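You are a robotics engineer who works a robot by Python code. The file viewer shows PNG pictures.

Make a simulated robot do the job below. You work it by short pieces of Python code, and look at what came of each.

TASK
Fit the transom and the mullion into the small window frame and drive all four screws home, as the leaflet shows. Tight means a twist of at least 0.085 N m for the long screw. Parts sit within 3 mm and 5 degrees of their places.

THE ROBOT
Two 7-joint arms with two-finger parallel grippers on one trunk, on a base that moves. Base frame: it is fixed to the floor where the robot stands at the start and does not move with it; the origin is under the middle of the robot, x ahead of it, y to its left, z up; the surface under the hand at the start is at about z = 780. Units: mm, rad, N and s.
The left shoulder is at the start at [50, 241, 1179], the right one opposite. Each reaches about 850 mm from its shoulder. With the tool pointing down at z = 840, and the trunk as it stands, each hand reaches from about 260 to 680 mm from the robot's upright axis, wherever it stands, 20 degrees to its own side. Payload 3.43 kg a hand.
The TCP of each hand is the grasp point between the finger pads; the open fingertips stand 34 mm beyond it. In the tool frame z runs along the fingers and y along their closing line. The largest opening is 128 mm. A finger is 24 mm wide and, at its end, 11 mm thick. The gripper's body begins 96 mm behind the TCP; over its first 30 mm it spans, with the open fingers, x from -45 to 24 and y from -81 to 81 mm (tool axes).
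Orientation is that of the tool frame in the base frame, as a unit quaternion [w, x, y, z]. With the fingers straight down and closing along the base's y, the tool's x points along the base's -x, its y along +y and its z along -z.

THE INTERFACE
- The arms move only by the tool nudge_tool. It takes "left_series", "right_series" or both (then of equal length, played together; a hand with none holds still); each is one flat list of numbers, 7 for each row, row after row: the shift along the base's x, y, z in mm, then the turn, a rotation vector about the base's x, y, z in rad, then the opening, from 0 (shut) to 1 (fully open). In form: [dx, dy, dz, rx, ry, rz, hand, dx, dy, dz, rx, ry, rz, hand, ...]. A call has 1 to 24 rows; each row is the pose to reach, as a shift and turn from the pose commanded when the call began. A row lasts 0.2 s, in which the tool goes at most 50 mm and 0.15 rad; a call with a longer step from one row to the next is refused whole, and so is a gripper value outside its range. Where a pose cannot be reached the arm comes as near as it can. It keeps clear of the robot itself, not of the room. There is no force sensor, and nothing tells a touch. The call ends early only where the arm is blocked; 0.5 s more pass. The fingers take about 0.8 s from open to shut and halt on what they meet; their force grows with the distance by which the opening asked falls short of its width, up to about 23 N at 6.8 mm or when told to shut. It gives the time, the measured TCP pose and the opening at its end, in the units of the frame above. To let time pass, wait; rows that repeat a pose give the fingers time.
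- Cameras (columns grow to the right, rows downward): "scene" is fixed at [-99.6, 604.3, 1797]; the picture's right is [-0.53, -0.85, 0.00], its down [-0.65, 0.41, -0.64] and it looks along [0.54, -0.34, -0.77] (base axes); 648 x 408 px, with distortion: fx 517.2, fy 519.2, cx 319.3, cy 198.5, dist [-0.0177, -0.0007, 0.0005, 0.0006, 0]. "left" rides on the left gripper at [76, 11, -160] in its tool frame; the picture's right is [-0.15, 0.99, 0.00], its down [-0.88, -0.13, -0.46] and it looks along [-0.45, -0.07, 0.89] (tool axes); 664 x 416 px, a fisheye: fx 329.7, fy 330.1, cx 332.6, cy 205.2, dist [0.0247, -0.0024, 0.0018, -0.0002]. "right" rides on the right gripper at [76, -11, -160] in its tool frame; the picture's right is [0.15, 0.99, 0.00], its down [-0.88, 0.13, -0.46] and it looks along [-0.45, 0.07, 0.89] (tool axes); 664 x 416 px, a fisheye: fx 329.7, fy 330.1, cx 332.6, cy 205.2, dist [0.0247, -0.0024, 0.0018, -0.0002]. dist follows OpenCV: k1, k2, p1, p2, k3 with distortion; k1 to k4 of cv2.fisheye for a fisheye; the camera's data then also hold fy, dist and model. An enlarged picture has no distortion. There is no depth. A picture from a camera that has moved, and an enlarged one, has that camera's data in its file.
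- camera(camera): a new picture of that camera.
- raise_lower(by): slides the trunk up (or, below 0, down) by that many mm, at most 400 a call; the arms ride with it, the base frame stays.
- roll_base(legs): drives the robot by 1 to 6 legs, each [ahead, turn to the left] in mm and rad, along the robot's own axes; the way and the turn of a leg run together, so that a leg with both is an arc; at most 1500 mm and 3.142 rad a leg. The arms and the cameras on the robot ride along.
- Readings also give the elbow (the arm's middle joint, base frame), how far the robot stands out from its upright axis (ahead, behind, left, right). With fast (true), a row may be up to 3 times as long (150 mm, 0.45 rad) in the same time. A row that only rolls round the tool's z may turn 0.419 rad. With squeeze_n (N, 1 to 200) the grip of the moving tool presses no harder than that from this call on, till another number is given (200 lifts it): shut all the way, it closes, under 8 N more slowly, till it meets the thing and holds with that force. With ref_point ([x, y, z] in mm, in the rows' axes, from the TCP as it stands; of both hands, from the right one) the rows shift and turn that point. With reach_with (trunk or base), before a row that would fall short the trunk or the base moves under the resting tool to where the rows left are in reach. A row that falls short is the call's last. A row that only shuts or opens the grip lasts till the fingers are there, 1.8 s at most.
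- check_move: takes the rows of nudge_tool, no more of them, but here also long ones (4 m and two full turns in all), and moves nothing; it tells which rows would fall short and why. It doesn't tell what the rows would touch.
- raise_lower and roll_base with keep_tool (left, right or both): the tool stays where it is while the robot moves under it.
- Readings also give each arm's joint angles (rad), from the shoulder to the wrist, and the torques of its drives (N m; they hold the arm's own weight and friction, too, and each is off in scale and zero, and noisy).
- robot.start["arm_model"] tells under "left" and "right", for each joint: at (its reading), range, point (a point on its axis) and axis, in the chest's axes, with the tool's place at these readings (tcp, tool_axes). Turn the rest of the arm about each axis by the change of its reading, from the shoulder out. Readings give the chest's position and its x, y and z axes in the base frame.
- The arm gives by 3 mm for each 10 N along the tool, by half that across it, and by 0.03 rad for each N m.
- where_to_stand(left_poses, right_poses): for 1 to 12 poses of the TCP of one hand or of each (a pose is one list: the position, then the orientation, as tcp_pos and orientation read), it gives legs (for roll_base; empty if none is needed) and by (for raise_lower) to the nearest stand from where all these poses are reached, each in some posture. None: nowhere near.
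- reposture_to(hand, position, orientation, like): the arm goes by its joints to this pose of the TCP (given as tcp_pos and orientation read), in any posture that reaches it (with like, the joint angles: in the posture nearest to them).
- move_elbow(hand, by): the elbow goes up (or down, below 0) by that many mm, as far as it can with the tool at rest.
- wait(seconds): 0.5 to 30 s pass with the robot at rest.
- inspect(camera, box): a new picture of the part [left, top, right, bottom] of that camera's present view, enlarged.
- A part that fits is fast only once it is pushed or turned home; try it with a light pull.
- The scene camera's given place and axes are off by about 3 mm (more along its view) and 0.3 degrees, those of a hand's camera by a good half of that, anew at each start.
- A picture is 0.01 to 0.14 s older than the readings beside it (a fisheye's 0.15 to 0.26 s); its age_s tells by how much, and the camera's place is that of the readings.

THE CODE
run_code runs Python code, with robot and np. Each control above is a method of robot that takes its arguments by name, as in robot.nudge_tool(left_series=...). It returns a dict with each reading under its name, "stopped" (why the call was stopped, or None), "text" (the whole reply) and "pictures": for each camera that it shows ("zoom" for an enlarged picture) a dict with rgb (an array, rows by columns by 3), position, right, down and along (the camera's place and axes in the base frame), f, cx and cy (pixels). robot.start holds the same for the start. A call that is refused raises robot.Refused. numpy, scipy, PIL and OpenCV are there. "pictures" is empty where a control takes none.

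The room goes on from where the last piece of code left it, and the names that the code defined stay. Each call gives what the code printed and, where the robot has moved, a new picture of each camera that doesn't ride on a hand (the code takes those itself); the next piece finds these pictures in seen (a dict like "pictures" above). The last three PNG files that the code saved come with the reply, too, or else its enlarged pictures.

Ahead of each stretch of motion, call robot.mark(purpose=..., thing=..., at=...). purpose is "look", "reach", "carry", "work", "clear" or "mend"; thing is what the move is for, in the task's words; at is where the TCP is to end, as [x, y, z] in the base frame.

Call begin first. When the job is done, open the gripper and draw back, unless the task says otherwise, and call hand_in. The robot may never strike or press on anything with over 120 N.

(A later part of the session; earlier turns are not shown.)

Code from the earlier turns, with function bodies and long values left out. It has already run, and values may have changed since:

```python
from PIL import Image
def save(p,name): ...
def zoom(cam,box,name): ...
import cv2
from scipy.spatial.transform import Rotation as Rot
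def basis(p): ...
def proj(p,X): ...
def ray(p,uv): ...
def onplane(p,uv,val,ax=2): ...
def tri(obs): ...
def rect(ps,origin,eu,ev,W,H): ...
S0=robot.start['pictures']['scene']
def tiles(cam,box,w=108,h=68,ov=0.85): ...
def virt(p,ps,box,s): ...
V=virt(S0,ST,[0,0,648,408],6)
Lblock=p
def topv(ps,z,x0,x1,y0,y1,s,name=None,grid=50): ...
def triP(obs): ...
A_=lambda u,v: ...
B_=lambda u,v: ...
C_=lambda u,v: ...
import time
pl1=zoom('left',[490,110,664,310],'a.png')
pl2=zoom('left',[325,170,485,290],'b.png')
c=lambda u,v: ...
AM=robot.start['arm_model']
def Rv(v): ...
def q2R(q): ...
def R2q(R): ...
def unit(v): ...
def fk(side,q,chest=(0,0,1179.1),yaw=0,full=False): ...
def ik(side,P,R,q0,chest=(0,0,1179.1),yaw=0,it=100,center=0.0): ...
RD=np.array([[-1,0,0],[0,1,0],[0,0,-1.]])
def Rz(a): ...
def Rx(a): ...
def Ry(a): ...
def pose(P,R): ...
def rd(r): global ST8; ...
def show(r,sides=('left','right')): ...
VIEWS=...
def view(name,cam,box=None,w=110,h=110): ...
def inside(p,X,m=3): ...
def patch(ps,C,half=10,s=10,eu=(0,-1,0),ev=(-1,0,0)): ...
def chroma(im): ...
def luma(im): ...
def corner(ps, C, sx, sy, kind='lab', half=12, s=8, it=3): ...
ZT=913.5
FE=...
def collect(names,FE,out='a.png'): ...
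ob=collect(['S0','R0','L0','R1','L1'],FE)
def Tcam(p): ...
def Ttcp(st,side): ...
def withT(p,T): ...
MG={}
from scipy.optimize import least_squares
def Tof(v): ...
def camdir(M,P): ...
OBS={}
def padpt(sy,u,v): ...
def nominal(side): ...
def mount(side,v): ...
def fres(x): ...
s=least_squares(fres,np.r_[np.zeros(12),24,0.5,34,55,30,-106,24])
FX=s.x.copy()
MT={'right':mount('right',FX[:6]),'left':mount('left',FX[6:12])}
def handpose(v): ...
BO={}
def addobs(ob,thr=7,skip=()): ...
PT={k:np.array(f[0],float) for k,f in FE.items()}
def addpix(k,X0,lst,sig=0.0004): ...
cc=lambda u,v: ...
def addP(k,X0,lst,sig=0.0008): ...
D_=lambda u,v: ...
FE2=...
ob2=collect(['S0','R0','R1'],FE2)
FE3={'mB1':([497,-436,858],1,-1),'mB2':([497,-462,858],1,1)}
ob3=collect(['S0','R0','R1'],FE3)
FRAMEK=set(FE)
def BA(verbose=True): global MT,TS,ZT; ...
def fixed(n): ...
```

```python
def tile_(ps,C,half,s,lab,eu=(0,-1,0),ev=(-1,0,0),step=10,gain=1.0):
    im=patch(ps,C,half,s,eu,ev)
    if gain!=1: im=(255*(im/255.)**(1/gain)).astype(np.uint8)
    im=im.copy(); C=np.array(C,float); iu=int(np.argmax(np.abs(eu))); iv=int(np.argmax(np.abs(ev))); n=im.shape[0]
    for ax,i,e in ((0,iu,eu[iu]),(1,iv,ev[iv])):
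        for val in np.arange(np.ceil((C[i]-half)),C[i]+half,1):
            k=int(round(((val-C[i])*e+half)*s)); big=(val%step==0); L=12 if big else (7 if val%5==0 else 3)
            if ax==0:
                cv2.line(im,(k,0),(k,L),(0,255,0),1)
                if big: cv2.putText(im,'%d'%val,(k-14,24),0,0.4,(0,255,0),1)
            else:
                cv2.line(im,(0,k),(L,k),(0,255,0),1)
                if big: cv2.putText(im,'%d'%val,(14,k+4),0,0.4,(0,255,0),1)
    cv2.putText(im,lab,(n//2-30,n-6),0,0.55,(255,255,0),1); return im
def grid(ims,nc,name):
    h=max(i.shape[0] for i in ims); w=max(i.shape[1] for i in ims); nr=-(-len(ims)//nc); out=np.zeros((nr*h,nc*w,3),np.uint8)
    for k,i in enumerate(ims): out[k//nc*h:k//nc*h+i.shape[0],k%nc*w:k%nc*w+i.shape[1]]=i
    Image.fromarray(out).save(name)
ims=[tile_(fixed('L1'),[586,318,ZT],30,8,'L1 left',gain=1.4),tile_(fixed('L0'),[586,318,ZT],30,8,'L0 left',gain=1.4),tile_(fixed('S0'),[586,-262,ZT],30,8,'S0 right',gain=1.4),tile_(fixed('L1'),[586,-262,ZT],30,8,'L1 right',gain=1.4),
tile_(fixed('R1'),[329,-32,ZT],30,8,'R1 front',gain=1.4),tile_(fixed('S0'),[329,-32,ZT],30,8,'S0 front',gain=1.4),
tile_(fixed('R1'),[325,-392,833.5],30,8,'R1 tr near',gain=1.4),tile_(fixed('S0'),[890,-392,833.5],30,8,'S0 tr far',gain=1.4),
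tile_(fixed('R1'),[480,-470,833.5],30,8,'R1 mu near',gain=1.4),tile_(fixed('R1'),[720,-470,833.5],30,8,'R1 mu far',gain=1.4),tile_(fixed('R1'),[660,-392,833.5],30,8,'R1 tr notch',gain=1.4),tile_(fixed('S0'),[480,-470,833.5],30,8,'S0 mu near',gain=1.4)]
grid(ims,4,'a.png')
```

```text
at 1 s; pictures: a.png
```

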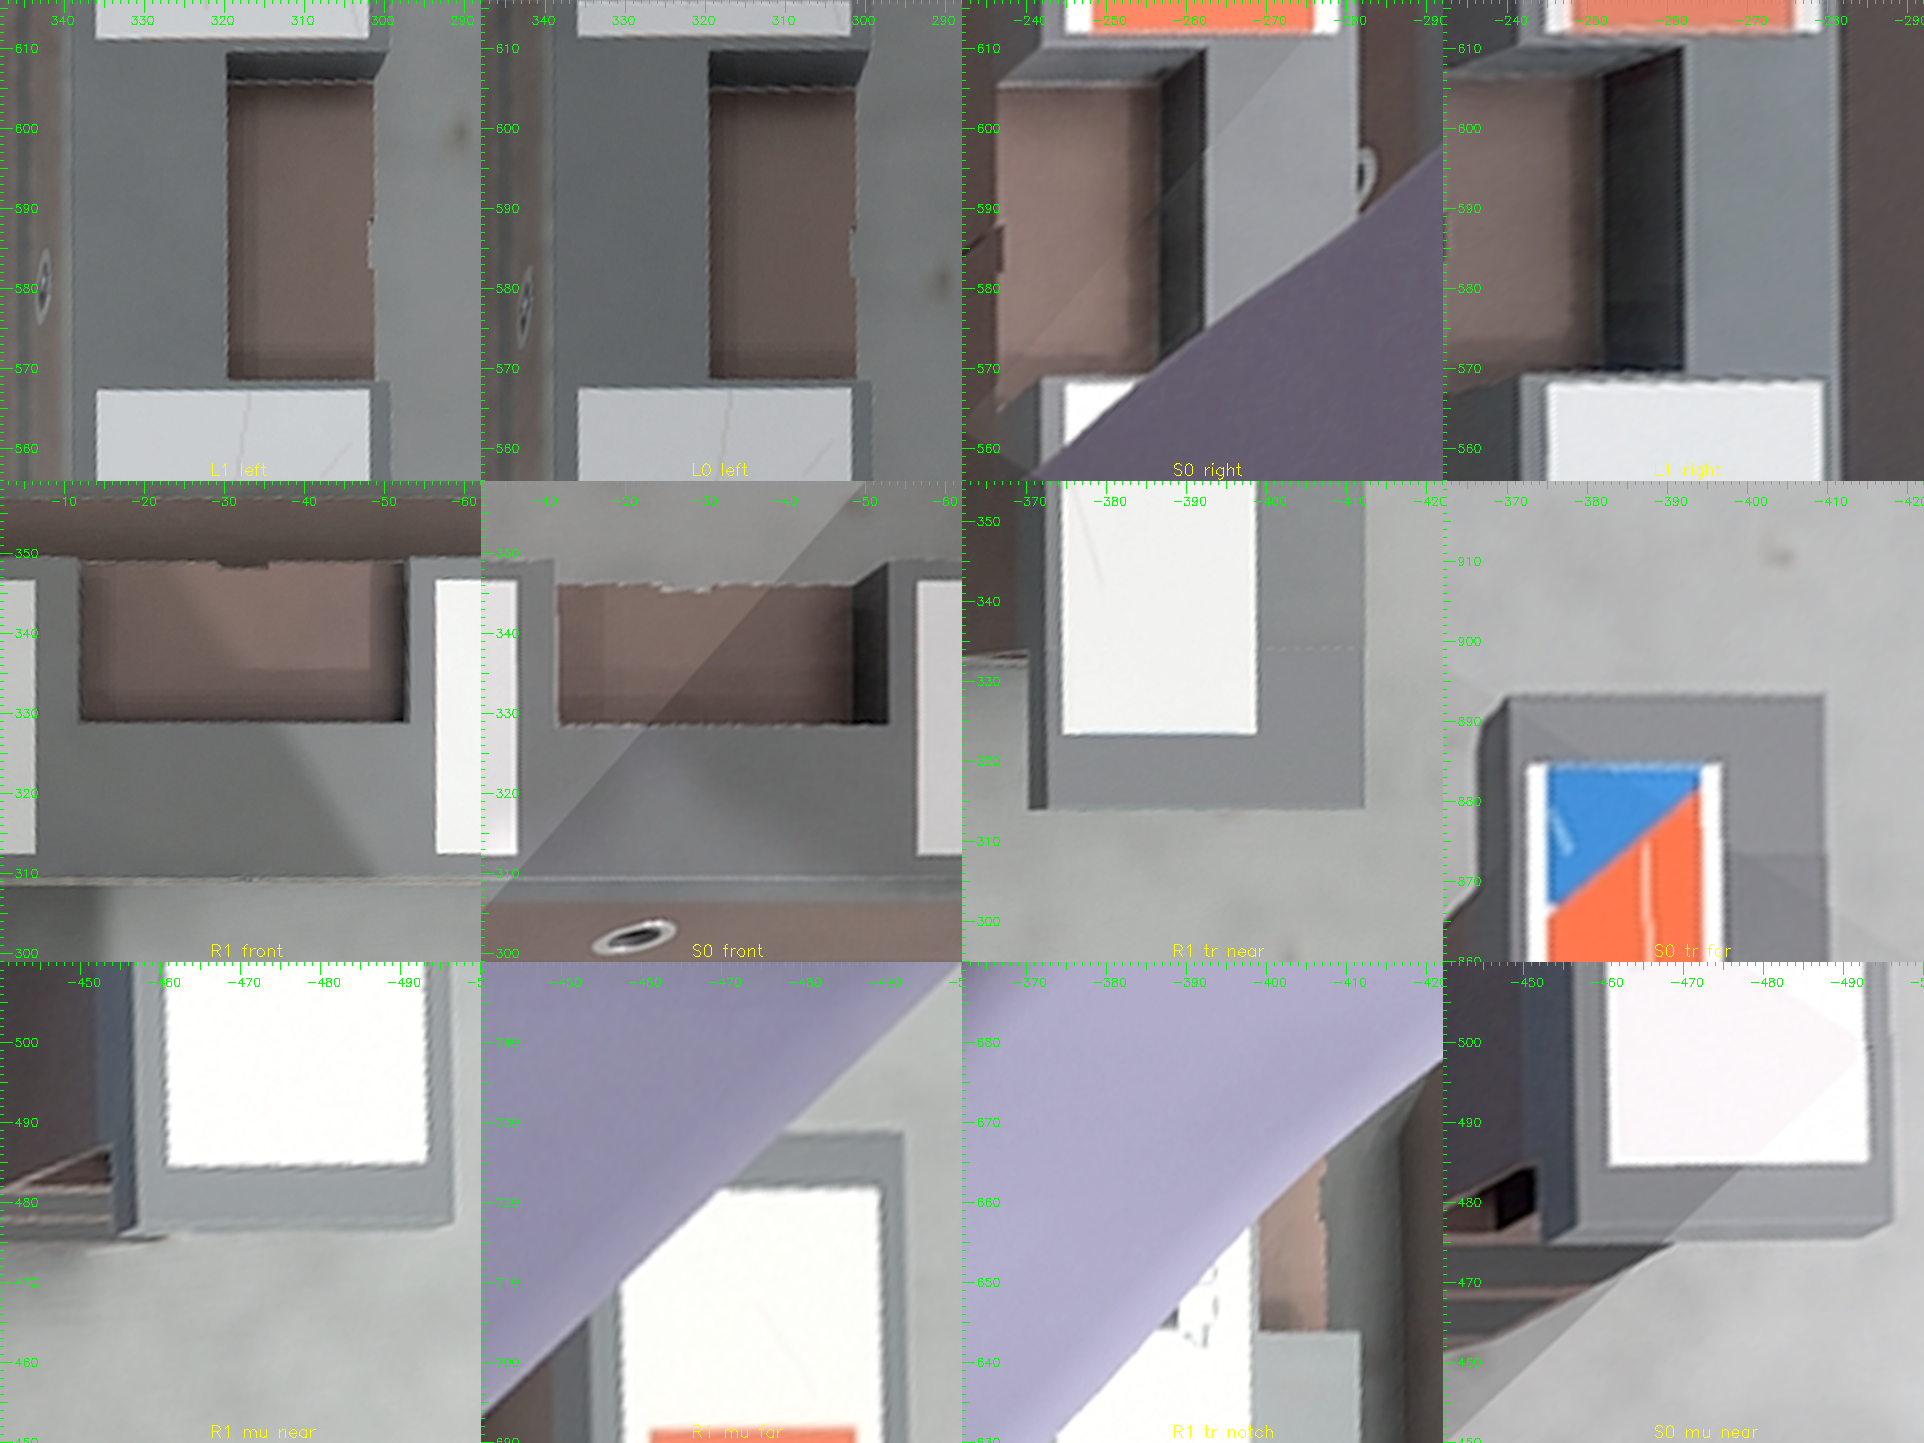

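```python
def strip(ps,C,eu,ev,hu,hv,s,lab='',gain=1.0):
    C=np.array(C,float); eu=np.array(eu,float); ev=np.array(ev,float)
    im=rect(ps,C-hu*eu-hv*ev,eu/s,ev/s,int(2*hu*s)+1,int(2*hv*s)+1)
    if gain!=1: im=(255*(im/255.)**(1/gain)).astype(np.uint8)
    im=im.copy()
    for val in range(-int(hu),int(hu)+1):
        k=int(round((val+hu)*s)); L=12 if val%10==0 else 7 if val%5==0 else 3; cv2.line(im,(k,0),(k,L),(0,255,0),1)
        if val%10==0: cv2.putText(im,str(val),(k-10,24),0,0.4,(0,255,0),1)
    for val in range(-int(hv),int(hv)+1):
        k=int(round((val+hv)*s)); L=12 if val%10==0 else 7 if val%5==0 else 3; cv2.line(im,(0,k),(L,k),(0,255,0),1)
        if val%10==0: cv2.putText(im,str(val),(14,k+4),0,0.4,(0,255,0),1)
    cv2.putText(im,lab,(40,im.shape[0]-6),0,0.55,(255,255,0),1); return im
def axisview(ps,C,ax,hu,hv,s,lab='',gain=1.0,line=True):
    ax=unit(ax); d=unit(np.array(C)-np.array(ps[0]['position'])); ev=unit(np.cross(d,ax))
    im=strip(ps,C,ax,ev,hu,hv,s,lab,gain)
    if line:
        for k in range(0,im.shape[1],16): im[int(round(hv*s)),k:k+4]=(255,0,255)
    return im,ev
tip=PT['tip']; dax=unit(tip-np.array([647.5,68,797])); Cc=tip-100*dax
ims=[axisview(fixed(n),Cc,dax,110,24,8,n,1.3) for n in ('R0','R1','S0')]
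grid([i[0] for i in ims],1,'a.png'); print([i[1] for i in ims],dax,Cc)
```

```text
[array([-0.8045, -0.0648, -0.5904]), array([-0.8523, -0.0756, -0.5176]), array([-0.8155, -0.0672, -0.5748])] [ 0.1265 -0.9899 -0.0636] [658.8089 -20.5228 791.3116]
at 1 s; pictures: a.png
```

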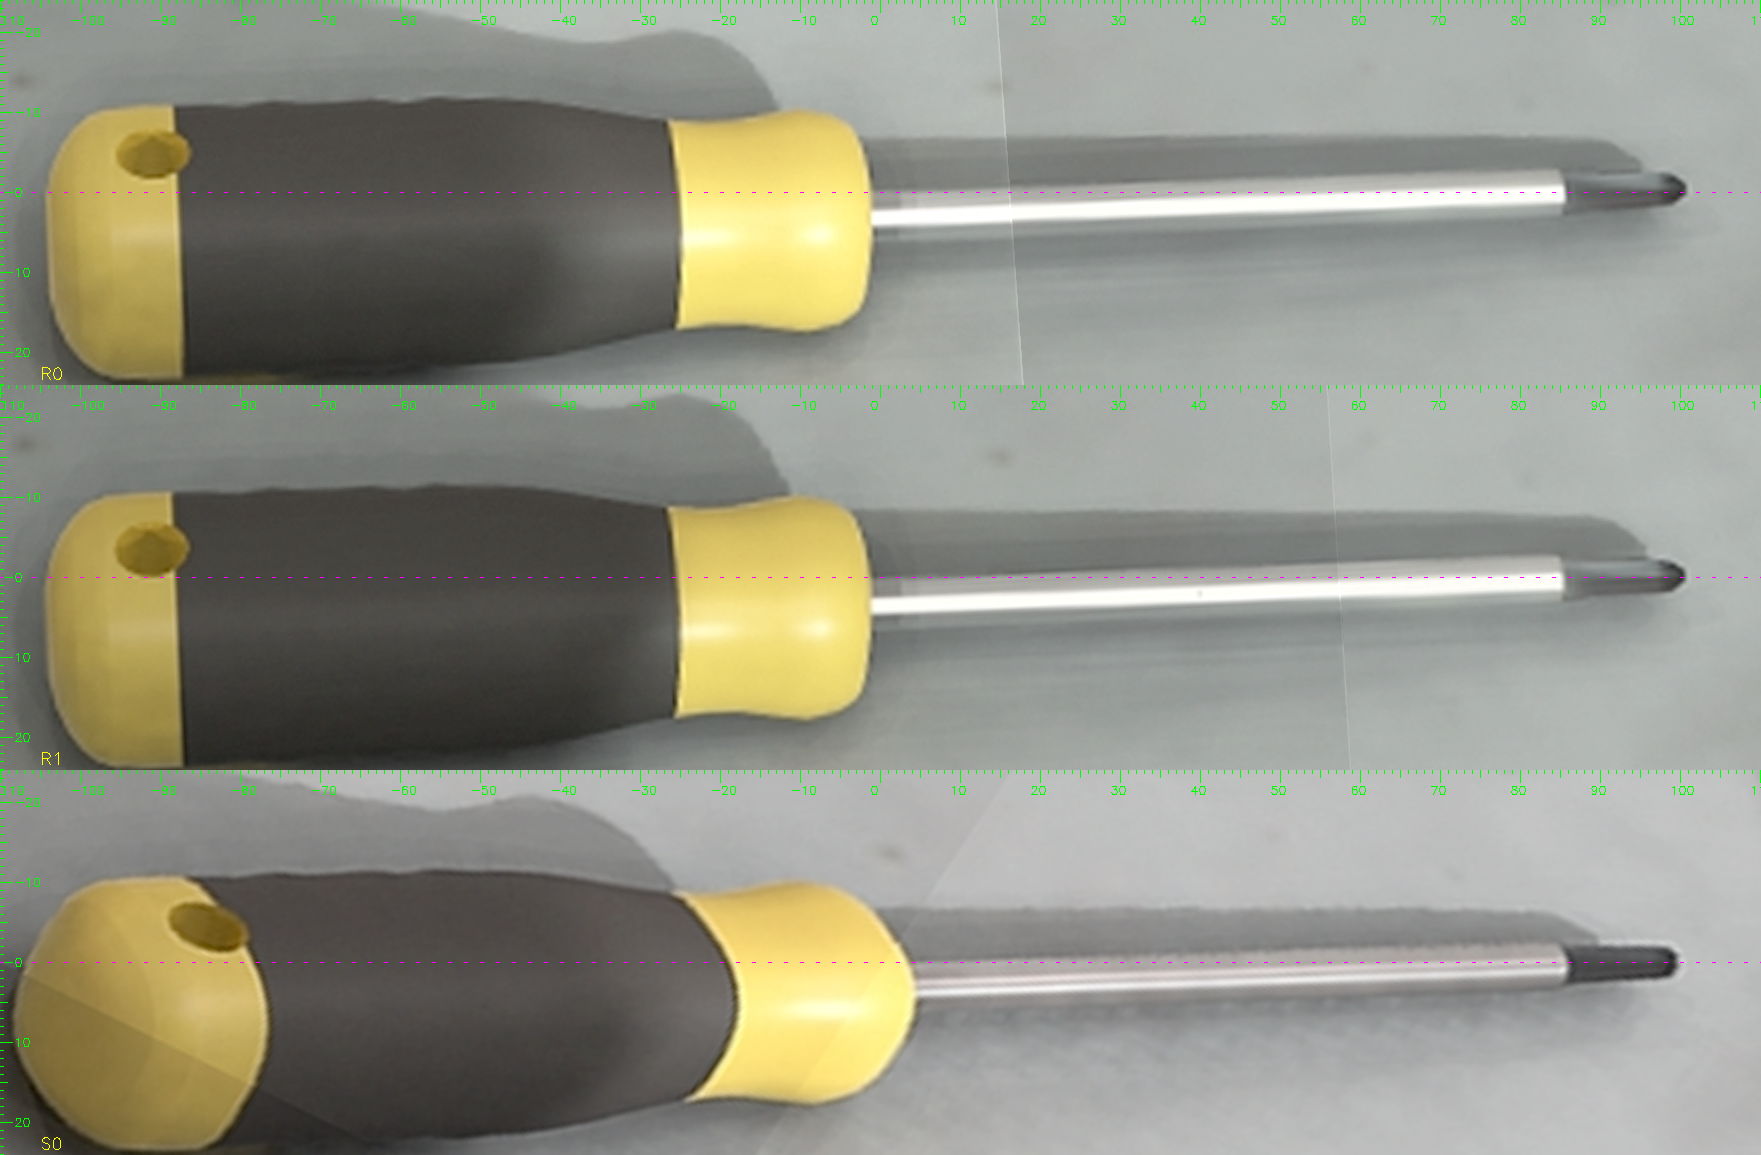

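```python
def Rdrv(a,rho,al=65):
    a=unit(a); rho=unit(np.array(rho,float)-a*np.dot(rho,a)); s,c=np.sin(np.radians(al)),np.cos(np.radians(al))
    z=c*a-s*rho; x=-s*a-c*rho; return np.array([x,np.cross(z,x),z]).T
def Rscr(a,rho,be):
    a=unit(a); rho=unit(np.array(rho,float)-a*np.dot(rho,a)); s,c=np.sin(np.radians(be)),np.cos(np.radians(be))
    z=c*a-s*rho; x=s*a+c*rho; return np.array([x,np.cross(z,x),z]).T
def rho_of(a,phi): return Rv(unit(a)*np.radians(phi))@np.array([0,0,1.])
HOLE={'left':(np.array([589.2,339.3,893]),np.array([0,-1,0.])),'right':(np.array([589.6,-281.9,893]),np.array([0,1,0.])),
'front':(np.array([309.4,-32.5,893]),np.array([1,0,0.])),'rear':(np.array([609.4,-32.5,893]),np.array([-1,0,0.]))}
rng=np.random.default_rng(0)
def margin(side,q): rg=np.array(AM[side]['range']); return np.minimum(q-rg[:,0],rg[:,1]-q).min()
def track(side,poses,stand,zc=1179,n=12,q0=None):
    rg=np.array(AM[side]['range']); best=[]
    for t in range(n):
        q=np.array(q0) if (t==0 and q0 is not None) else rg[:,0]+(rg[:,1]-rg[:,0])*rng.uniform(0.2,0.8,7); Q=[]
        for P,R in poses:
            q,e1,e2=ik(side,P,R,q,(stand[0],stand[1],zc),np.radians(stand[2]),it=60,center=1.0)
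            if e1>1 or e2>0.01: break
            Q.append(q)
        else: best.append((min(margin(side,q) for q in Q),np.array(Q)))
    best.sort(key=lambda b:-b[0]); return best
def drvposes(h,phis,al=65,L=119):
    P,a=HOLE[h]; out=[]
    for ph in phis:
        R=Rdrv(a,rho_of(a,ph),al); out.append((P-a*(12+L)-R[:,2]*26,R))
    return out
def rep(name,side,poses,stand,**k):
    b=track(side,poses,stand,**k)
    if not b: print(name,stand,'NONE'); return
    m,Q=b[0]; el=[fk(side,q,(stand[0],stand[1],k.get('zc',1179)),np.radians(stand[2]),True)[2][3] for q in (Q[0],Q[-1])]
    print(name,stand,'margin %.2f'%m,len(b),np.round(Q[0],2),np.round(Q[-1],2),'elbow',np.round(el[0]),np.round(el[1]))
t0=time.time()
rep('left drv','left',drvposes('left',np.linspace(-10,85,6)),(75,0,0),n=6)
rep('left drv','left',drvposes('left',np.linspace(-10,85,6)),(75,60,-10),n=6)
rep('right drv','left',drvposes('right',np.linspace(-90,5,6)),(75,-100,-80),n=6)
rep('right drv','left',drvposes('right',np.linspace(-90,5,6)),(75,-200,-80),n=6)
rep('rear drv','left',drvposes('rear',np.linspace(-48,48,6)),(75,0,-80),n=6)
rep('front drv','left',drvposes('front',np.linspace(-90,90,10)),(-330,-150,0),n=6)
print(time.time()-t0)
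```

```text
left drv (75, 0, 0) NONE
left drv (75, 60, -10) margin 0.20 1 [ 0.97  1.17 -0.8   1.03 -1.43  1.81  1.61] [ 0.69  1.65 -1.78  1.68  1.27  1.02 -1.43] elbow [ 332.  543. 1114.] [ 214.  596. 1180.]
right drv (75, -100, -80) NONE
right drv (75, -200, -80) NONE
rear drv (75, 0, -80) NONE
front drv (-330, -150, 0) NONE
2.3126423358917236
at 1 s; pictures: none, as the robot has not moved
```

```python
def rotm(a,t):
    t=np.asarray(t,float)[...,None,None]; K=np.array([[0,-a[2],a[1]],[a[2],0,-a[0]],[-a[1],a[0],0]]); return np.eye(3)+np.sin(t)*K+(1-np.cos(t))*(K@K)
def ang(a,u,v):
    u=u-(u@a)[...,None]*a; v=v-(v@a)[...,None]*a; return np.arctan2(np.cross(u,v)@a,(u*v).sum(-1))
def euler(R,a1,a2,a3,br):
    v=R@a3; c=v@a1
    A=a1@a3-(a1@a2)*(a2@a3); B=a1@np.cross(a2,a3); C=c-(a1@a2)*(a2@a3)
    t2=np.arctan2(B,A)+br*np.arccos(np.clip(C/np.hypot(A,B),-1,1))
    t1=ang(a1,rotm(a2,t2)@a3,v)
    R3=np.swapaxes(rotm(a1,t1)@rotm(a2,t2),-1,-2)@R
    return t1,t2,ang(a3,np.broadcast_to(a2,v.shape),R3@a2)
SIG=np.radians(np.arange(-180,180,4))
def allik(side,P,R,chest,yaw):
    m=AM[side]; ax=[unit(a) for a in m['axis']]; pt=np.array(m['point'],float); at=np.array(m['at']); rg=np.array(m['range'])
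    C=Rv([0,0,yaw]); P=C.T@(np.array(P,float)-chest); R=C.T@R
    R0_=Rot.from_matrix(np.array(m['tool_axes']).T).as_matrix(); G=R@R0_.T
    S=pt[1]; W0=pt[5]; W=P+G@(W0-np.array(m['tcp'])); d=np.linalg.norm(W-S)
    t=np.linspace(rg[3,0],rg[3,1],300)-at[3]; Ws=(rotm(ax[3],t)@(W0-pt[3]))+pt[3]; ds=np.linalg.norm(Ws-S,axis=1); i0=np.argmax(ds)
    if d>ds[i0] or d<ds[-1]: return None,d
    t4=np.interp(d,ds[i0:][::-1],t[i0:][::-1]); R4=rotm(ax[3],t4); w=unit(R4@(W0-pt[3])+pt[3]-S); n=unit(W-S)
    e=pt[3]-S; e=unit(e-(e@w)*w); up=unit(np.array([0,0,1.])-n[2]*n)
    Ra=np.array([n,up,np.cross(n,up)]).T@np.array([w,e,np.cross(w,e)]); Rs=rotm(n,SIG)@Ra
    Rw=np.swapaxes(Rs@R4,-1,-2)@G; out=[]
    for b1 in(1,-1):
        s=euler(Rs,ax[0],ax[1],ax[2],b1)
        for b2 in(1,-1):
            ww=euler(Rw,ax[4],ax[5],ax[6],b2)
            q=np.stack([s[0],s[1],s[2],np.full(len(SIG),t4),ww[0],ww[1],ww[2]],-1)+at
            c=rg.mean(1); q=(q-c+np.pi)%(2*np.pi)-np.pi+c; out.append(q)
    return np.array(out),d
def marg(side,q): rg=np.array(AM[side]['range']); return np.minimum(q-rg[:,0],rg[:,1]-q)[...,[0,1,2,4,5,6]].min(-1)
def track(side,poses,stand,zc=1179,sigmax=130):
    Q=[];D=[]
    for P,R in poses:
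        q,d=allik(side,P,R,np.array([stand[0],stand[1],zc]),np.radians(stand[2])); D.append(round(d))
        if q is None: return None,D,None
        Q.append(q.reshape(-1,7))
    ok=np.tile(np.abs(np.degrees(SIG))<=sigmax,4)
    best=np.where(ok,marg(side,Q[0]),-9); back=[]
    for i in range(1,len(Q)):
        dist=np.abs(Q[i][:,None]-Q[i-1][None]).max(-1); sc=np.where(dist<0.6,best[None]-0.01*dist,-9); j=sc.argmax(1); back.append(j)
        best=np.minimum(sc.max(1),np.where(ok,marg(side,Q[i]),-9))
    k=best.argmax(); path=[k]
    for j in back[::-1]: path.append(j[path[-1]])
    path=path[::-1]
    return best.max(),D,[(np.round(Q[i][k],2),int(round(np.degrees(SIG[k%len(SIG)])))) for i,k in enumerate(path)]
def rep(name,side,poses,stand,**k):
    m,D,p=track(side,poses,stand,**k)
    print(name,stand,'margin',None if m is None else round(m,2),'d',D[0],max(D),D[-1],'' if p is None else (p[0],p[-1]))
q,d=allik('left',np.array(ST8['left_tcp_pos']),q2R(ST8['left_orientation']),np.array(ST8['chest position']),0); q=q.reshape(-1,7); i=np.abs(q-ST8['left_joint angles']).max(1).argmin(); print(q[i],ST8['left_joint angles'],np.degrees(SIG[i%len(SIG)]))
for stand in [(75,0,0),(75,0,-15),(75,60,-10),(75,100,-20)]: rep('left drv','left',drvposes('left',np.linspace(-10,85,11)),stand)
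for stand in [(75,0,-80),(75,-100,-80),(75,-200,-80),(75,-250,-60)]: rep('right drv','left',drvposes('right',np.linspace(-90,5,11)),stand)
for stand in [(75,0,-80),(75,-100,-60),(75,-200,-45)]: rep('rear drv','left',drvposes('rear',np.linspace(-48,48,11)),stand)
for stand in [(-330,-150,0),(-330,0,0),(-300,-100,0),(-250,-200,0)]: rep('front drv','left',drvposes('front',np.linspace(-90,90,19)),stand)
```

```text
[-0.0465  2.1624  0.2497  1.806   2.1885 -1.5965  0.3316] [-0.035, 2.161, 0.243, 1.81, 2.189, -1.6, 0.33] -68.0
left drv (75, 0, 0) margin -9.0 d 611 611 488 ((array([-1.76,  2.56, -3.04,  0.14, -2.86,  1.93,  1.07]), -180), (array([ 3.31,  2.9 , -2.18,  1.43, -1.67,  1.43,  0.2 ]), -180))
left drv (75, 0, -15) margin 0.34 d 575 575 478 ((array([1.82, 0.65, 2.2 , 0.82, 0.94, 1.65, 0.6 ]), 44), (array([ 2.61,  1.42,  2.23,  1.48,  1.45,  1.4 , -1.3 ]), -8))
left drv (75, 60, -10) margin 0.43 d 551 551 436 ((array([ 1.76,  1.21, -2.07,  1.03, -0.92,  1.53,  1.5 ]), -72), (array([ 0.73,  1.65, -1.82,  1.68,  1.26,  1.01, -1.43]), -36))
left drv (75, 100, -20) margin 0.46 d 508 508 407 ((array([-0.41,  1.85, -0.12,  1.31, -0.69,  1.32,  1.49]), -56), (array([ 0.7 ,  1.76, -2.01,  1.81,  1.42,  1.22, -1.59]), -20))
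right drv (75, 0, -80) margin -0.0 d 591 594 594 ((array([ 1.31, -0.31,  2.44,  0.65, -0.64,  1.64,  0.74]), 40), (array([ 1.75,  0.17,  2.55,  0.61,  0.39,  1.62, -0.67]), 32))
right drv (75, -100, -80) margin -0.07 d 506 509 509 ((array([ 1.52,  0.26, -2.62,  1.32, -1.71,  2.06,  1.33]), -36), (array([ 1.54,  1.07, -1.68,  1.3 , -1.44,  1.86,  0.05]), -84))
right drv (75, -200, -80) margin -0.1 d 428 431 431 ((array([ 1.55,  0.42, -2.63,  1.72, -1.67,  2.09,  1.67]), -40), (array([ 1.84,  1.38, -2.04,  1.71, -1.41,  1.79,  0.12]), -80))
right drv (75, -250, -60) margin -0.1 d 455 465 465 ((array([ 1.54,  0.07, -2.62,  1.6 , -1.74,  2.1 ,  1.53]), -40), (array([ 1.4 ,  0.94, -1.48,  1.54, -1.55,  1.95,  0.08]), -92))
rear drv (75, 0, -80) margin 0.22 d 581 581 566 ((array([1.59, 0.74, 2.25, 0.76, 0.29, 1.71, 0.35]), 52), (array([ 2.75,  1.37,  1.55,  0.91,  0.92,  1.77, -0.8 ]), 24))
rear drv (75, -100, -60) margin 0.16 d 587 587 581 ((array([1.57, 0.45, 2.27, 0.69, 0.27, 1.72, 0.33]), 52), (array([ 1.85,  1.16,  2.4 ,  0.76,  0.98,  1.85, -0.77]), 28))
rear drv (75, -200, -45) margin None d 602 620 620 
front drv (-330, -150, 0) margin -0.1 d 464 577 577 ((array([ 1.19,  0.97, -2.02,  1.55, -2.39, -0.83, -1.17]), -64), (array([ 1.3 , -0.49, -2.54,  0.8 , -2.06,  2.11, -2.22]), -48))
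front drv (-330, 0, 0) margin None d 452 615 615 
front drv (-300, -100, 0) margin -0.19 d 432 593 593 ((array([ 1.16,  0.94, -2.  ,  1.7 , -2.25, -0.71, -1.39]), -68), (array([ 1.16, -0.59, -2.45,  0.62, -2.24,  2.2 , -2.32]), -60))
front drv (-250, -200, 0) margin -0.09 d 425 500 500 ((array([-0.2 ,  0.64, -0.01,  1.74,  2.24, -1.03, -0.09]), -128), (array([ 1.53, -0.49, -2.66,  1.36,  1.51, -2.07,  1.39]), -36))
at 1 s; pictures: none, as the robot has not moved
```

```python
SIG=np.radians(np.arange(-180,180,6))
def table(name,side,poses,bx,bys,psis,zc=1179):
    print(name,side,'bx',bx,'zc',zc,'psi',psis)
    for by in bys:
        row=[]
        for ps in psis:
            m,D,p=track(side,poses,(bx,by,ps),zc=zc,sigmax=150); row.append('   .     ' if m is None else '%5.2f/%d'%(max(m,-1),max(D)))
        print('%5d'%by,' '.join(row))
t0=time.time()
PS=[-90,-75,-60,-45,-30,-15,0]
table('right','left',drvposes('right',np.linspace(-90,5,9)),75,[0,-100,-200,-300,-400,-500,-600],PS,zc=1225)
table('rear','left',drvposes('rear',np.linspace(-48,48,9)),75,[100,0,-100,-200],PS,zc=1225)
table('front','left',drvposes('front',np.linspace(-90,5,9)),-200,[100,0,-100,-200,-300],PS+[15,30],zc=1179)
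table('front','left',drvposes('front',np.linspace(-90,90,17)),-350,[100,0,-100,-200,-300],PS+[15,30],zc=1179)
print(time.time()-t0)
```

```text
right left bx 75 zc 1225 psi [-90, -75, -60, -45, -30, -15, 0]
    0  0.19/580    .         .         .         .         .         .     
 -100  0.07/501  0.01/550 -0.01/603    .         .         .         .     
 -200 -0.03/432 -0.02/475 -0.08/522 -0.06/573    .         .         .     
 -300 -0.08/376 -0.07/410 -0.06/450 -0.09/496 -0.07/560    .         .     
 -400    .      -0.15/361 -0.08/390 -0.07/430 -0.13/492 -0.07/554    .     
 -500    .         .         .      -0.07/378 -0.08/436 -0.14/499 -0.06/561
 -600  0.00/357    .         .         .      -0.08/398 -0.08/458 -0.09/521
rear left bx 75 zc 1225 psi [-90, -75, -60, -45, -30, -15, 0]
  100    .         .         .         .         .         .         .     
    0  0.13/595  0.19/601    .         .         .         .         .     
 -100    .       0.14/603  0.08/599    .         .         .         .     
 -200    .         .         .         .         .         .         .     
front left bx -200 zc 1179 psi [-90, -75, -60, -45, -30, -15, 0, 15, 30]
  100    .         .         .         .         .      -0.33/408 -0.38/453 -0.11/491 -0.34/521
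    0    .         .         .         .         .         .       0.41/369  0.21/414 -0.01/452
 -100    .         .         .         .         .         .       0.56/365  0.50/406  0.31/454
 -200    .         .         .         .         .         .         .       0.61/432  0.61/480
 -300    .      -0.05/569    .         .         .         .         .       0.62/478  0.59/524
front left bx -350 zc 1179 psi [-90, -75, -60, -45, -30, -15, 0, 15, 30]
  100    .         .         .         .         .         .         .         .         .     
    0    .         .         .      -0.09/539 -0.16/593    .         .         .         .     
 -100    .         .         .         .      -0.09/521 -0.11/573    .         .         .     
 -200    .         .         .         .      -0.07/459 -0.07/510 -0.04/560 -0.17/607    .     
 -300    .         .         .         .      -0.05/499 -0.09/507 -0.02/535  0.07/579    .     
7.575748682022095
at 1 s; pictures: none, as the robot has not moved
```

```python
def scrposes(h,phis,be,out=15):
    P,a=HOLE[h]; o=[]
    for ph in phis:
        R=Rscr(a,rho_of(a,ph),be); o.append((P-a*out-R[:,2]*29,R))
    return o
PS=[30,45,60,75,90]
for be in (50,70):
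    table('left b%d'%be,'right',scrposes('left',np.linspace(-15,85,9),be),75,[200,100,50,0],PS,zc=1179)
    for nm,rho in (('from -x',[-1,0,0]),('from -x-y',[-1,-0.6,0])):
        R=Rscr([0,0,-1],rho,be); table('pick '+nm,'right',[(np.array([360,510,832])-29*R[:,2],R)],75,[200,100,50,0],PS)
table('rear b70','right',scrposes('rear',np.linspace(-50,50,9),70),75,[200,100,0],[0,15]+PS)
table('right b0','right',scrposes('right',np.linspace(-50,50,9),0),75,[100,0,-100,-200],[-30,-15,0,15,30])
table('right b50','right',scrposes('right',np.linspace(-90,30,9),50),75,[100,0,-100],[-30,-15,0,15,30,45])
table('right drv','right',drvposes('right',np.linspace(-90,5,9)),75,[100,0,-100],[-30,-15,0,15,30,45])
```

```text
left b50 right bx 75 zc 1179 psi [30, 45, 60, 75, 90]
  200    .      -0.06/591 -0.06/530 -0.01/475 -0.01/435
  100    .         .      -0.07/609  0.02/551  0.10/504
   50    .         .         .       0.04/592  0.15/543
    0    .         .         .         .       0.16/583
pick from -x right bx 75 zc 1179 psi [30, 45, 60, 75, 90]
  200 -0.11/531  0.02/495  0.17/452  0.25/404  0.25/352
  100    .      -0.19/586  0.12/540  0.29/488  0.23/431
   50    .         .      -0.00/586  0.26/532  0.26/474
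    0    .         .         .       0.22/577  0.28/518
pick from -x-y right bx 75 zc 1179 psi [30, 45, 60, 75, 90]
  200  0.20/431  0.20/395  0.28/355  0.22/312  0.18/269
  100 -0.04/523  0.20/484  0.30/439  0.30/389  0.22/337
   50 -0.22/570  0.08/530  0.30/483  0.33/431  0.26/376
    0    .      -0.10/577  0.26/529  0.41/475  0.31/418
left b70 right bx 75 zc 1179 psi [30, 45, 60, 75, 90]
  200 -0.01/598 -0.03/534 -0.05/474 -0.06/424 -0.12/392
  100    .       0.02/610 -0.03/547 -0.04/492 -0.02/451
   50    .         .      -0.01/587 -0.03/529  0.02/485
    0    .         .         .      -0.01/569  0.07/522
pick from -x right bx 75 zc 1179 psi [30, 45, 60, 75, 90]
  200 -0.21/571 -0.15/541 -0.03/505  0.09/463  0.10/419
  100    .         .      -0.06/585  0.08/538  0.10/487
   50    .         .         .       0.06/578  0.10/525
    0    .         .         .         .       0.12/565
pick from -x-y right bx 75 zc 1179 psi [30, 45, 60, 75, 90]
  200  0.26/456  0.14/429  0.18/399  0.25/367  0.33/334
  100 -0.04/540  0.17/508  0.17/470  0.10/429  0.08/385
   50 -0.24/583  0.03/549  0.25/509  0.16/465  0.09/417
    0    .      -0.18/592  0.17/550  0.23/503  0.15/452
rear b70 right bx 75 zc 1179 psi [0, 15, 30, 45, 60, 75, 90]
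  200    .       0.12/581  0.11/548  0.26/536  0.23/548  0.11/582    .     
  100    .      -0.01/611  0.08/549  0.15/492  0.35/491  0.08/517  0.01/561
    0    .         .       0.06/600  0.13/539  0.26/486  0.34/464 -0.08/500
right b0 right bx 75 zc 1179 psi [-30, -15, 0, 15, 30]
  100    .         .         .         .         .     
    0    .         .         .       0.04/602  0.03/590
 -100    .         .       0.30/589  0.34/551  0.31/531
 -200    .         .       0.53/559  0.55/515  0.52/486
right b50 right bx 75 zc 1179 psi [-30, -15, 0, 15, 30, 45]
  100    .         .         .         .      -0.03/603 -0.01/606
    0    .         .         .       0.12/573  0.22/545  0.05/539
 -100    .         .       0.35/590  0.42/538  0.33/500  0.20/484
right drv right bx 75 zc 1179 psi [-30, -15, 0, 15, 30, 45]
  100    .         .         .       0.10/588  0.17/578  0.02/591
    0    .         .       0.53/564  0.50/524  0.24/506  0.07/512
 -100    .       0.57/580  0.65/521  0.63/473  0.31/445  0.12/441
at 1 s; pictures: none, as the robot has not moved
```

```python
for stand in [(75,50,75),(75,100,60),(75,30,90)]:
    print(stand)
    for be in (40,50,60,70,80):
        row=[]
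        for ph in (-15,0,20,40,60,80):
            m,D,p=track('right',scrposes('left',[ph],be,out=60)+scrposes('left',[ph],be,out=15),stand,zc=1225,sigmax=150); row.append('   .     ' if m is None else '%5.2f/%d'%(m,max(D)))
        print(be,' '.join(row))
for stand in [(75,0,0),(75,0,-15)]:
  u=unit([0.159,-0.985,-0.07]); R=Rdrv(u,[0,0,1],65); rep('pick drv','left',[(np.array([652,-2,792.5])+[0,0,h]-26*R[:,2],R) for h in (300,200,100,0)],stand)
  rep('transom','right',[(np.array([604,-391,845]),RD),(np.array([604,-391,1000]),RD)]+[(np.array([600,-391+42*k,1000]),Rz(-9*k)@RD) for k in range(1,11)]+[(np.array([589,29,920]),Rz(-90)@RD)],stand)
```

```text
(75, 50, 75)
40    .         .         .         .         .         .     
50    .      -9.00/611  0.20/587  0.16/579  0.11/589    .     
60  0.21/605  0.30/573  0.30/544  0.24/534  0.15/546  0.06/577
70  0.39/570  0.42/534  0.40/499  0.30/488  0.16/502  0.02/539
80  0.52/536  0.52/495  0.48/455  0.33/442  0.17/458  0.01/500
(75, 100, 60)
40    .         .         .         .         .         .     
50    .         .       0.16/603  0.15/594  0.07/603    .     
60    .       0.28/590  0.32/560  0.26/549  0.16/560  0.02/589
70  0.34/588  0.42/551  0.40/516  0.32/503  0.17/515  0.01/550
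80  0.51/553  0.56/512  0.49/472  0.35/457  0.20/471  0.03/511
(75, 30, 90)
40    .      -9.00/611  0.28/590  0.21/583  0.19/591    .     
50  0.14/604  0.38/575  0.31/549  0.18/540  0.17/550  0.18/577
60  0.36/572  0.42/538  0.28/506  0.21/494  0.13/507  0.13/540
70  0.48/539  0.40/500  0.35/462  0.24/448  0.14/463  0.07/502
80  0.53/506  0.42/462  0.41/418  0.24/403  0.11/420  0.03/465
pick drv (75, 0, 0) margin 0.59 d 557 557 552 ((array([ 1.98,  0.2 , -1.8 ,  0.98,  2.2 , -1.39, -0.66]), -72), (array([ 1.44,  0.2 , -1.85,  1.02,  1.87, -0.95, -0.7 ]), -78))
transom (75, 0, 0) margin 0.37 d 511 549 537 ((array([ 1.52,  0.92, -1.81,  1.29,  1.62, -1.29,  0.37]), 78), (array([ 1.75, -0.02, -1.95,  1.12,  1.91, -1.31,  2.64]), 66))
pick drv (75, 0, -15) margin 0.65 d 495 495 490 ((array([ 2.06,  0.65, -1.83,  1.38,  2.1 , -1.36, -0.45]), -78), (array([ 1.45,  0.66, -1.84,  1.41,  1.7 , -0.88, -0.46]), -78))
transom (75, 0, -15) margin -0.16 d 571 608 596 ((array([ 1.45,  0.42, -1.69,  0.86, -1.55,  1.37, -2.96]), 84), (array([ 1.6 , -0.46, -1.77,  0.58, -1.38,  1.47, -0.8 ]), 78))
at 1 s; pictures: none, as the robot has not moved
```

```python
BA(False)
CMD={}
for side,n in (('left','L1'),('right','R1')):
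    H=VIEWS[n]['H']; CMD[side]=[H[:3,3].copy(),H[:3,:3].copy(),1.0]
def rv(R): return Rot.from_matrix(R).as_rotvec()
def plan(side,wps,n=None,v=45,w=0.135,smooth=0.12,start=None,ease=True):
    # wps: (P,R,opening); returns a list of poses, evenly timed with soft ends and rounded corners
    W=[tuple(start or CMD[side])]+[(np.array(p,float),R,g) for p,R,g in wps]; Ps=[];Rs=[];Gs=[];T=[];t=0
    for A,B in zip(W[:-1],W[1:]):
        d=rv(B[1]@A[1].T); L=max(np.linalg.norm(B[0]-A[0])/v,np.linalg.norm(d)/w,1e-3)
        for s in np.linspace(0,1,60,endpoint=False):
            Ps.append(A[0]+s*(B[0]-A[0])); Rs.append(Rv(d*s)@A[1]); Gs.append(A[2]+s*(B[2]-A[2])); T.append(t+s*L)
        t+=L
    Ps.append(W[-1][0]); Rs.append(W[-1][1]); Gs.append(W[-1][2]); T.append(t); Ps=np.array(Ps); T=np.array(T)
    from scipy.spatial.transform import Slerp
    sl=Slerp(T,Rot.from_matrix(np.array(Rs)))
    if n is None: n=int(np.ceil(t+(1.0 if ease and t>2 else 0)))
    sp=np.ones(n)
    if ease and n>3: sp[0]=0.6; sp[-1]=0.4
    ts=np.cumsum(sp)/sp.sum()*t; out=[]
    for x in ts:
        h=min(smooth*t,x,t-x)*0.999 if len(wps)>1 else 0; xs=np.clip(x+np.linspace(-h,h,9),0,t)
        out.append((np.array([np.interp(xs,T,Ps[:,k]).mean() for k in range(3)]),sl(xs).mean().as_matrix(),float(np.interp(x,T,Gs))))
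    return out
def series(side,poses,base=None):
    P0,R0_,_=base or CMD[side]; return [float(x) for P,R,g in poses for x in list(P-P0)+list(rv(R@R0_.T))+[min(1,max(0,g))]]
def check(**kw):
    r=robot.check_move(**{s+'_series':series(s,p) for s,p in kw.items()}); print(r['text']); return r
def go(quiet=False,opts={},**kw):
    n=max(len(p) for p in kw.values()); kw={s:list(p)+[p[-1]]*(n-len(p)) for s,p in kw.items()}
    k=-(-n//24); cuts=np.linspace(0,n,k+1).round().astype(int)
    for a,b in zip(cuts[:-1],cuts[1:]):
        r=robot.nudge_tool(**{s+'_series':series(s,p[a:b]) for s,p in kw.items()},**opts); rd(r)
        for s,p in kw.items(): CMD[s]=[p[b-1][0].copy(),p[b-1][1].copy(),p[b-1][2]]
        first=r['text'].split('\n')[0]
        if r['stopped'] or not first.startswith('t:'):
            print('!!',r['stopped'],r['text'][:600])
            if r['stopped']: break
    if not quiet:
        for s in kw: print(s,'t',r['t'],'pos',r[s+'_tcp_pos'],'err',np.round(np.array(r[s+'_tcp_pos'])-CMD[s][0],1),np.round(rv(q2R(r[s+'_orientation'])@CMD[s][1].T),4),'gap',r[s+'_finger_gap'],'q',r[s+'_joint angles'],'tq',r[s+'_joint torques'],'elbow',r[s+'_elbow'],'chest',r['chest position'])
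    return r
print(PT['tip'],PT['hang'])
d85=np.array([640.9,62.7,796.]); dtip=np.array([671.2,-119.5,784.3]); du=unit(dtip-d85); dgrip=dtip-119*du; print(du,dgrip)
RLp=Rdrv(du,[0,0,1],65); PLp=dgrip-26*RLp[:,2]; print(PLp,RLp)
RRp=Rz(0.25)@RD; PRp=np.array([603.8,-391.2,845])
pl=plan('left',[(PLp-85*RLp[:,2],RLp,55/128)],n=14); pr=plan('right',[(PRp+[0,0,110],RRp,66/128)],n=14)
check(left=pl,right=pr);
```

```text
[ 671.4713 -119.5217  784.9234] [643.9851  67.9951 808.9101]
[ 0.1637 -0.9845 -0.0632] [651.7174  -2.347  791.823 ]
[650.1628   7.0011 816.0345] [[-0.1528  0.9865  0.0598]
 [ 0.9186  0.164  -0.3595]
 [-0.3645  0.     -0.9312]]
left hand would fall short: row 11, 12, 13, 14 (row 11: joint 1, 2 at its end (1 is at the shoulder); short by 26.0 mm and 0.07 rad; another posture of the arm reaches the last pose; with reach_with the robot looks for a place from which the rows are in reach)
at 1 s; pictures: scene
```

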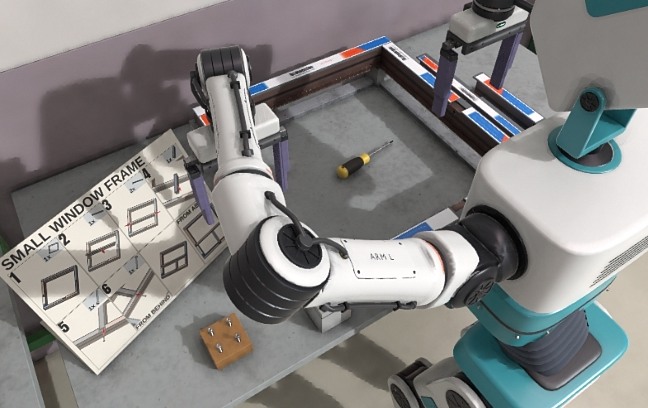

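```python
def chest(): return np.array(ST8['chest position']),float(np.arctan2(ST8['chest axes'][0][1],ST8['chest axes'][0][0]))
def sols(side,P,R,minm=0.15,c=None):
    c=c or chest(); q,d=allik(side,P,R,*c); q=q.reshape(-1,7); m=marg(side,q); return [(q[i],m[i],np.degrees(SIG[i%len(SIG)])) for i in range(len(q)) if m[i]>minm]
def jpath(side,q0,q1,n=9):
    for s in np.linspace(0,1,n):
        q=np.array(q0)*(1-s)+s*np.array(q1); P,R,pts,_=fk(side,q,*chest(),True); print(np.round(P),np.round(R[:,2],2),'wrist',np.round(pts[5]),'elbow',np.round(pts[3]))
PH=PLp-85*RLp[:,2]
for q,m,sg in sols('left',PH,RLp,0.3): print(np.round(q,2),round(m,2),round(sg))
ss=[s for s in sols('left',PH,RLp,0.3) if s[0][5]<0 and abs(s[2]+72)<1]; qL=ss[0][0]
jpath('left',ST8['left_joint angles'],qL)
check(right=pr);
```

```text
[ 0.98  0.15 -0.68  1.21 -2.2   1.68  2.4 ] 0.33 -144
[ 1.02  0.19 -0.77  1.21 -2.11  1.63  2.44] 0.38 -138
[ 1.06  0.23 -0.87  1.21 -2.02  1.57  2.47] 0.44 -132
[ 1.11  0.27 -0.96  1.21 -1.94  1.52  2.49] 0.49 -126
[ 1.16  0.3  -1.07  1.21 -1.85  1.46  2.51] 0.49 -120
[ 1.22  0.32 -1.17  1.21 -1.77  1.4   2.52] 0.48 -114
[ 1.28  0.34 -1.28  1.21 -1.69  1.34  2.53] 0.47 -108
[ 1.34  0.36 -1.38  1.21 -1.6   1.28  2.54] 0.46 -102
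[ 1.4   0.37 -1.49  1.21 -1.52  1.22  2.54] 0.46 -96
[ 1.46  0.37 -1.6   1.21 -1.43  1.16  2.53] 0.47 -90
[ 1.53  0.36 -1.71  1.21 -1.34  1.1   2.52] 0.48 -84
[ 1.59  0.35 -1.82  1.21 -1.25  1.04  2.5 ] 0.5 -78
[ 1.65  0.33 -1.92  1.21 -1.15  0.98  2.47] 0.53 -72
[ 1.7   0.31 -2.03  1.21 -1.04  0.93  2.44] 0.54 -66
[ 1.76  0.28 -2.13  1.21 -0.93  0.88  2.4 ] 0.43 -60
[ 1.81  0.25 -2.23  1.21 -0.81  0.83  2.35] 0.33 -54
[ 0.98  0.15 -0.68  1.21  0.94 -1.68 -0.74] 0.33 -144
[ 1.02  0.19 -0.77  1.21  1.03 -1.63 -0.7 ] 0.38 -138
[ 1.06  0.23 -0.87  1.21  1.12 -1.57 -0.67] 0.44 -132
[ 1.11  0.27 -0.96  1.21  1.2  -1.52 -0.65] 0.49 -126
[ 1.16  0.3  -1.07  1.21  1.29 -1.46 -0.63] 0.55 -120
[ 1.22  0.32 -1.17  1.21  1.37 -1.4  -0.62] 0.61 -114
[ 1.28  0.34 -1.28  1.21  1.45 -1.34 -0.61] 0.67 -108
[ 1.34  0.36 -1.38  1.21  1.54 -1.28 -0.6 ] 0.73 -102
[ 1.4   0.37 -1.49  1.21  1.62 -1.22 -0.6 ] 0.77 -96
[ 1.46  0.37 -1.6   1.21  1.71 -1.16 -0.61] 0.77 -90
[ 1.53  0.36 -1.71  1.21  1.8  -1.1  -0.62] 0.76 -84
[ 1.59  0.35 -1.82  1.21  1.9  -1.04 -0.64] 0.75 -78
[ 1.65  0.33 -1.92  1.21  2.   -0.98 -0.67] 0.64 -72
[ 1.7   0.31 -2.03  1.21  2.1  -0.93 -0.7 ] 0.54 -66
[ 1.76  0.28 -2.13  1.21  2.21 -0.88 -0.74] 0.43 -60
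[ 1.81  0.25 -2.23  1.21  2.33 -0.83 -0.79] 0.33 -54
[ 439.  413. 1139.] [ 0.  0. -1.] wrist [ 439.  413. 1375.] elbow [ 150.  496. 1354.]
[ 447.  452. 1095.] [ 0.1  -0.23 -0.97] wrist [ 423.  507. 1324.] elbow [ 125.  531. 1290.]
[ 469.  452. 1035.] [ 0.17 -0.43 -0.89] wrist [ 429.  554. 1244.] elbow [ 129.  549. 1219.]
[505. 410. 976.] [ 0.18 -0.59 -0.79] wrist [ 462.  549. 1162.] elbow [ 161.  549. 1155.]
[546. 333. 931.] [ 0.14 -0.69 -0.71] wrist [ 514.  495. 1099.] elbow [ 215.  530. 1110.]
[580. 238. 905.] [ 0.06 -0.72 -0.69] wrist [ 567.  408. 1069.] elbow [ 280.  496. 1092.]
[602. 146. 893.] [-0.02 -0.68 -0.74] wrist [ 607.  306. 1067.] elbow [ 344.  448. 1104.]
[618.  76. 889.] [-0.03 -0.55 -0.83] wrist [ 627.  206. 1086.] elbow [ 395.  389. 1140.]
[645.  38. 895.] [ 0.06 -0.36 -0.93] wrist [ 631.  122. 1115.] elbow [ 423.  325. 1194.]
every row is in reach
at 1 s; pictures: scene
```

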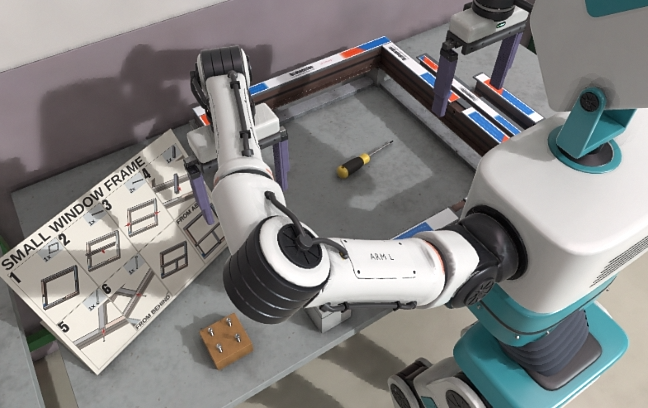

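```python
for PH in (np.array([610,110,1020.]),np.array([625,80,980.])):
  for sgn in (1,-1):
    ss=[s for s in sols('left',PH,RLp,0.2) if s[0][5]*sgn>0 and abs(s[2]+84)<1]; print([np.round(s[0],2) for s in ss]); qL=ss[0][0]
    jpath('left',ST8['left_joint angles'],qL)
```

```text
[array([ 1.78,  0.63, -1.68,  1.48, -1.2 ,  1.28,  2.55])]
[ 439.  413. 1139.] [ 0.  0. -1.] wrist [ 439.  413. 1375.] elbow [ 150.  496. 1354.]
[ 525.  522. 1136.] [ 0.46  0.14 -0.88] wrist [ 417.  490. 1343.] elbow [ 121.  527. 1300.]
[ 595.  593. 1150.] [ 0.77  0.25 -0.59] wrist [ 415.  533. 1290.] elbow [ 118.  545. 1240.]
[ 662.  588. 1178.] [ 0.95  0.21 -0.24] wrist [ 438.  538. 1234.] elbow [ 142.  551. 1185.]
[ 716.  492. 1211.] [ 1.   -0.06  0.07] wrist [ 481.  507. 1194.] elbow [ 186.  544. 1146.]
[ 728.  327. 1226.] [ 0.84 -0.5   0.21] wrist [ 529.  445. 1177.] elbow [ 243.  524. 1131.]
[ 684.  158. 1188.] [ 0.49 -0.87  0.02] wrist [ 569.  364. 1185.] elbow [ 302.  494. 1141.]
[ 623.   71. 1096.] [ 0.13 -0.87 -0.48] wrist [ 592.  276. 1209.] elbow [ 351.  454. 1176.]
[ 610.  110. 1020.] [ 0.06 -0.36 -0.93] wrist [ 596.  195. 1240.] elbow [ 382.  407. 1230.]
[array([ 1.78,  0.63, -1.68,  1.48,  1.94, -1.28, -0.59])]
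[ 439.  413. 1139.] [ 0.  0. -1.] wrist [ 439.  413. 1375.] elbow [ 150.  496. 1354.]
[ 438.  448. 1112.] [ 0.09 -0.18 -0.98] wrist [ 417.  490. 1343.] elbow [ 121.  527. 1300.]
[ 452.  451. 1072.] [ 0.16 -0.35 -0.92] wrist [ 415.  534. 1290.] elbow [ 118.  545. 1240.]
[ 480.  422. 1034.] [ 0.18 -0.49 -0.85] wrist [ 438.  539. 1234.] elbow [ 142.  551. 1185.]
[ 517.  366. 1008.] [ 0.15 -0.6  -0.79] wrist [ 481.  507. 1194.] elbow [ 186.  544. 1146.]
[551. 293. 998.] [ 0.09 -0.64 -0.76] wrist [ 529.  445. 1177.] elbow [ 243.  524. 1131.]
[ 577.  217. 1000.] [ 0.03 -0.62 -0.78] wrist [ 569.  364. 1185.] elbow [ 302.  494. 1141.]
[ 594.  153. 1008.] [ 0.01 -0.52 -0.85] wrist [ 592.  276. 1209.] elbow [ 351.  454. 1176.]
[ 610.  110. 1020.] [ 0.06 -0.36 -0.93] wrist [ 596.  195. 1240.] elbow [ 382.  407. 1230.]
[array([ 1.69,  0.53, -1.68,  1.4 , -1.26,  1.22,  2.56])]
[ 439.  413. 1139.] [ 0.  0. -1.] wrist [ 439.  413. 1375.] elbow [ 150.  496. 1354.]
[ 525.  526. 1129.] [ 0.45  0.14 -0.88] wrist [ 419.  494. 1338.] elbow [ 123.  528. 1297.]
[ 595.  601. 1132.] [ 0.74  0.26 -0.62] wrist [ 420.  539. 1278.] elbow [ 123.  547. 1233.]
[ 665.  597. 1147.] [ 0.93  0.23 -0.29] wrist [ 446.  542. 1215.] elbow [ 148.  551. 1176.]
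[ 728.  499. 1170.] [ 1.   -0.03  0.01] wrist [ 492.  505. 1167.] elbow [ 195.  540. 1134.]
[ 749.  326. 1181.] [ 0.87 -0.47  0.15] wrist [ 543.  436. 1145.] elbow [ 255.  516. 1115.]
[ 708.  146. 1146.] [ 0.52 -0.85 -0.01] wrist [ 585.  348. 1149.] elbow [ 316.  480. 1124.]
[ 642.   49. 1057.] [ 0.15 -0.86 -0.48] wrist [ 607.  253. 1171.] elbow [ 367.  433. 1157.]
[625.  80. 980.] [ 0.06 -0.36 -0.93] wrist [ 611.  165. 1200.] elbow [ 401.  380. 1208.]
[array([ 1.69,  0.53, -1.68,  1.4 ,  1.88, -1.22, -0.58])]
[ 439.  413. 1139.] [ 0.  0. -1.] wrist [ 439.  413. 1375.] elbow [ 150.  496. 1354.]
[ 442.  450. 1107.] [ 0.09 -0.19 -0.98] wrist [ 419.  494. 1338.] elbow [ 123.  528. 1297.]
[ 458.  454. 1061.] [ 0.16 -0.36 -0.92] wrist [ 420.  539. 1278.] elbow [ 123.  547. 1233.]
[ 489.  423. 1016.] [ 0.18 -0.5  -0.84] wrist [ 446.  542. 1215.] elbow [ 148.  551. 1176.]
[528. 362. 983.] [ 0.15 -0.61 -0.78] wrist [ 492.  505. 1167.] elbow [ 195.  540. 1134.]
[564. 283. 967.] [ 0.09 -0.65 -0.75] wrist [ 543.  436. 1145.] elbow [ 255.  516. 1115.]
[591. 200. 965.] [ 0.02 -0.62 -0.78] wrist [ 585.  348. 1149.] elbow [ 316.  480. 1124.]
[608. 129. 970.] [ 0.   -0.53 -0.85] wrist [ 608.  253. 1171.] elbow [ 367.  433. 1157.]
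[625.  80. 980.] [ 0.06 -0.36 -0.93] wrist [ 611.  165. 1200.] elbow [ 401.  380. 1208.]
at 1 s; pictures: none, as the robot has not moved
```

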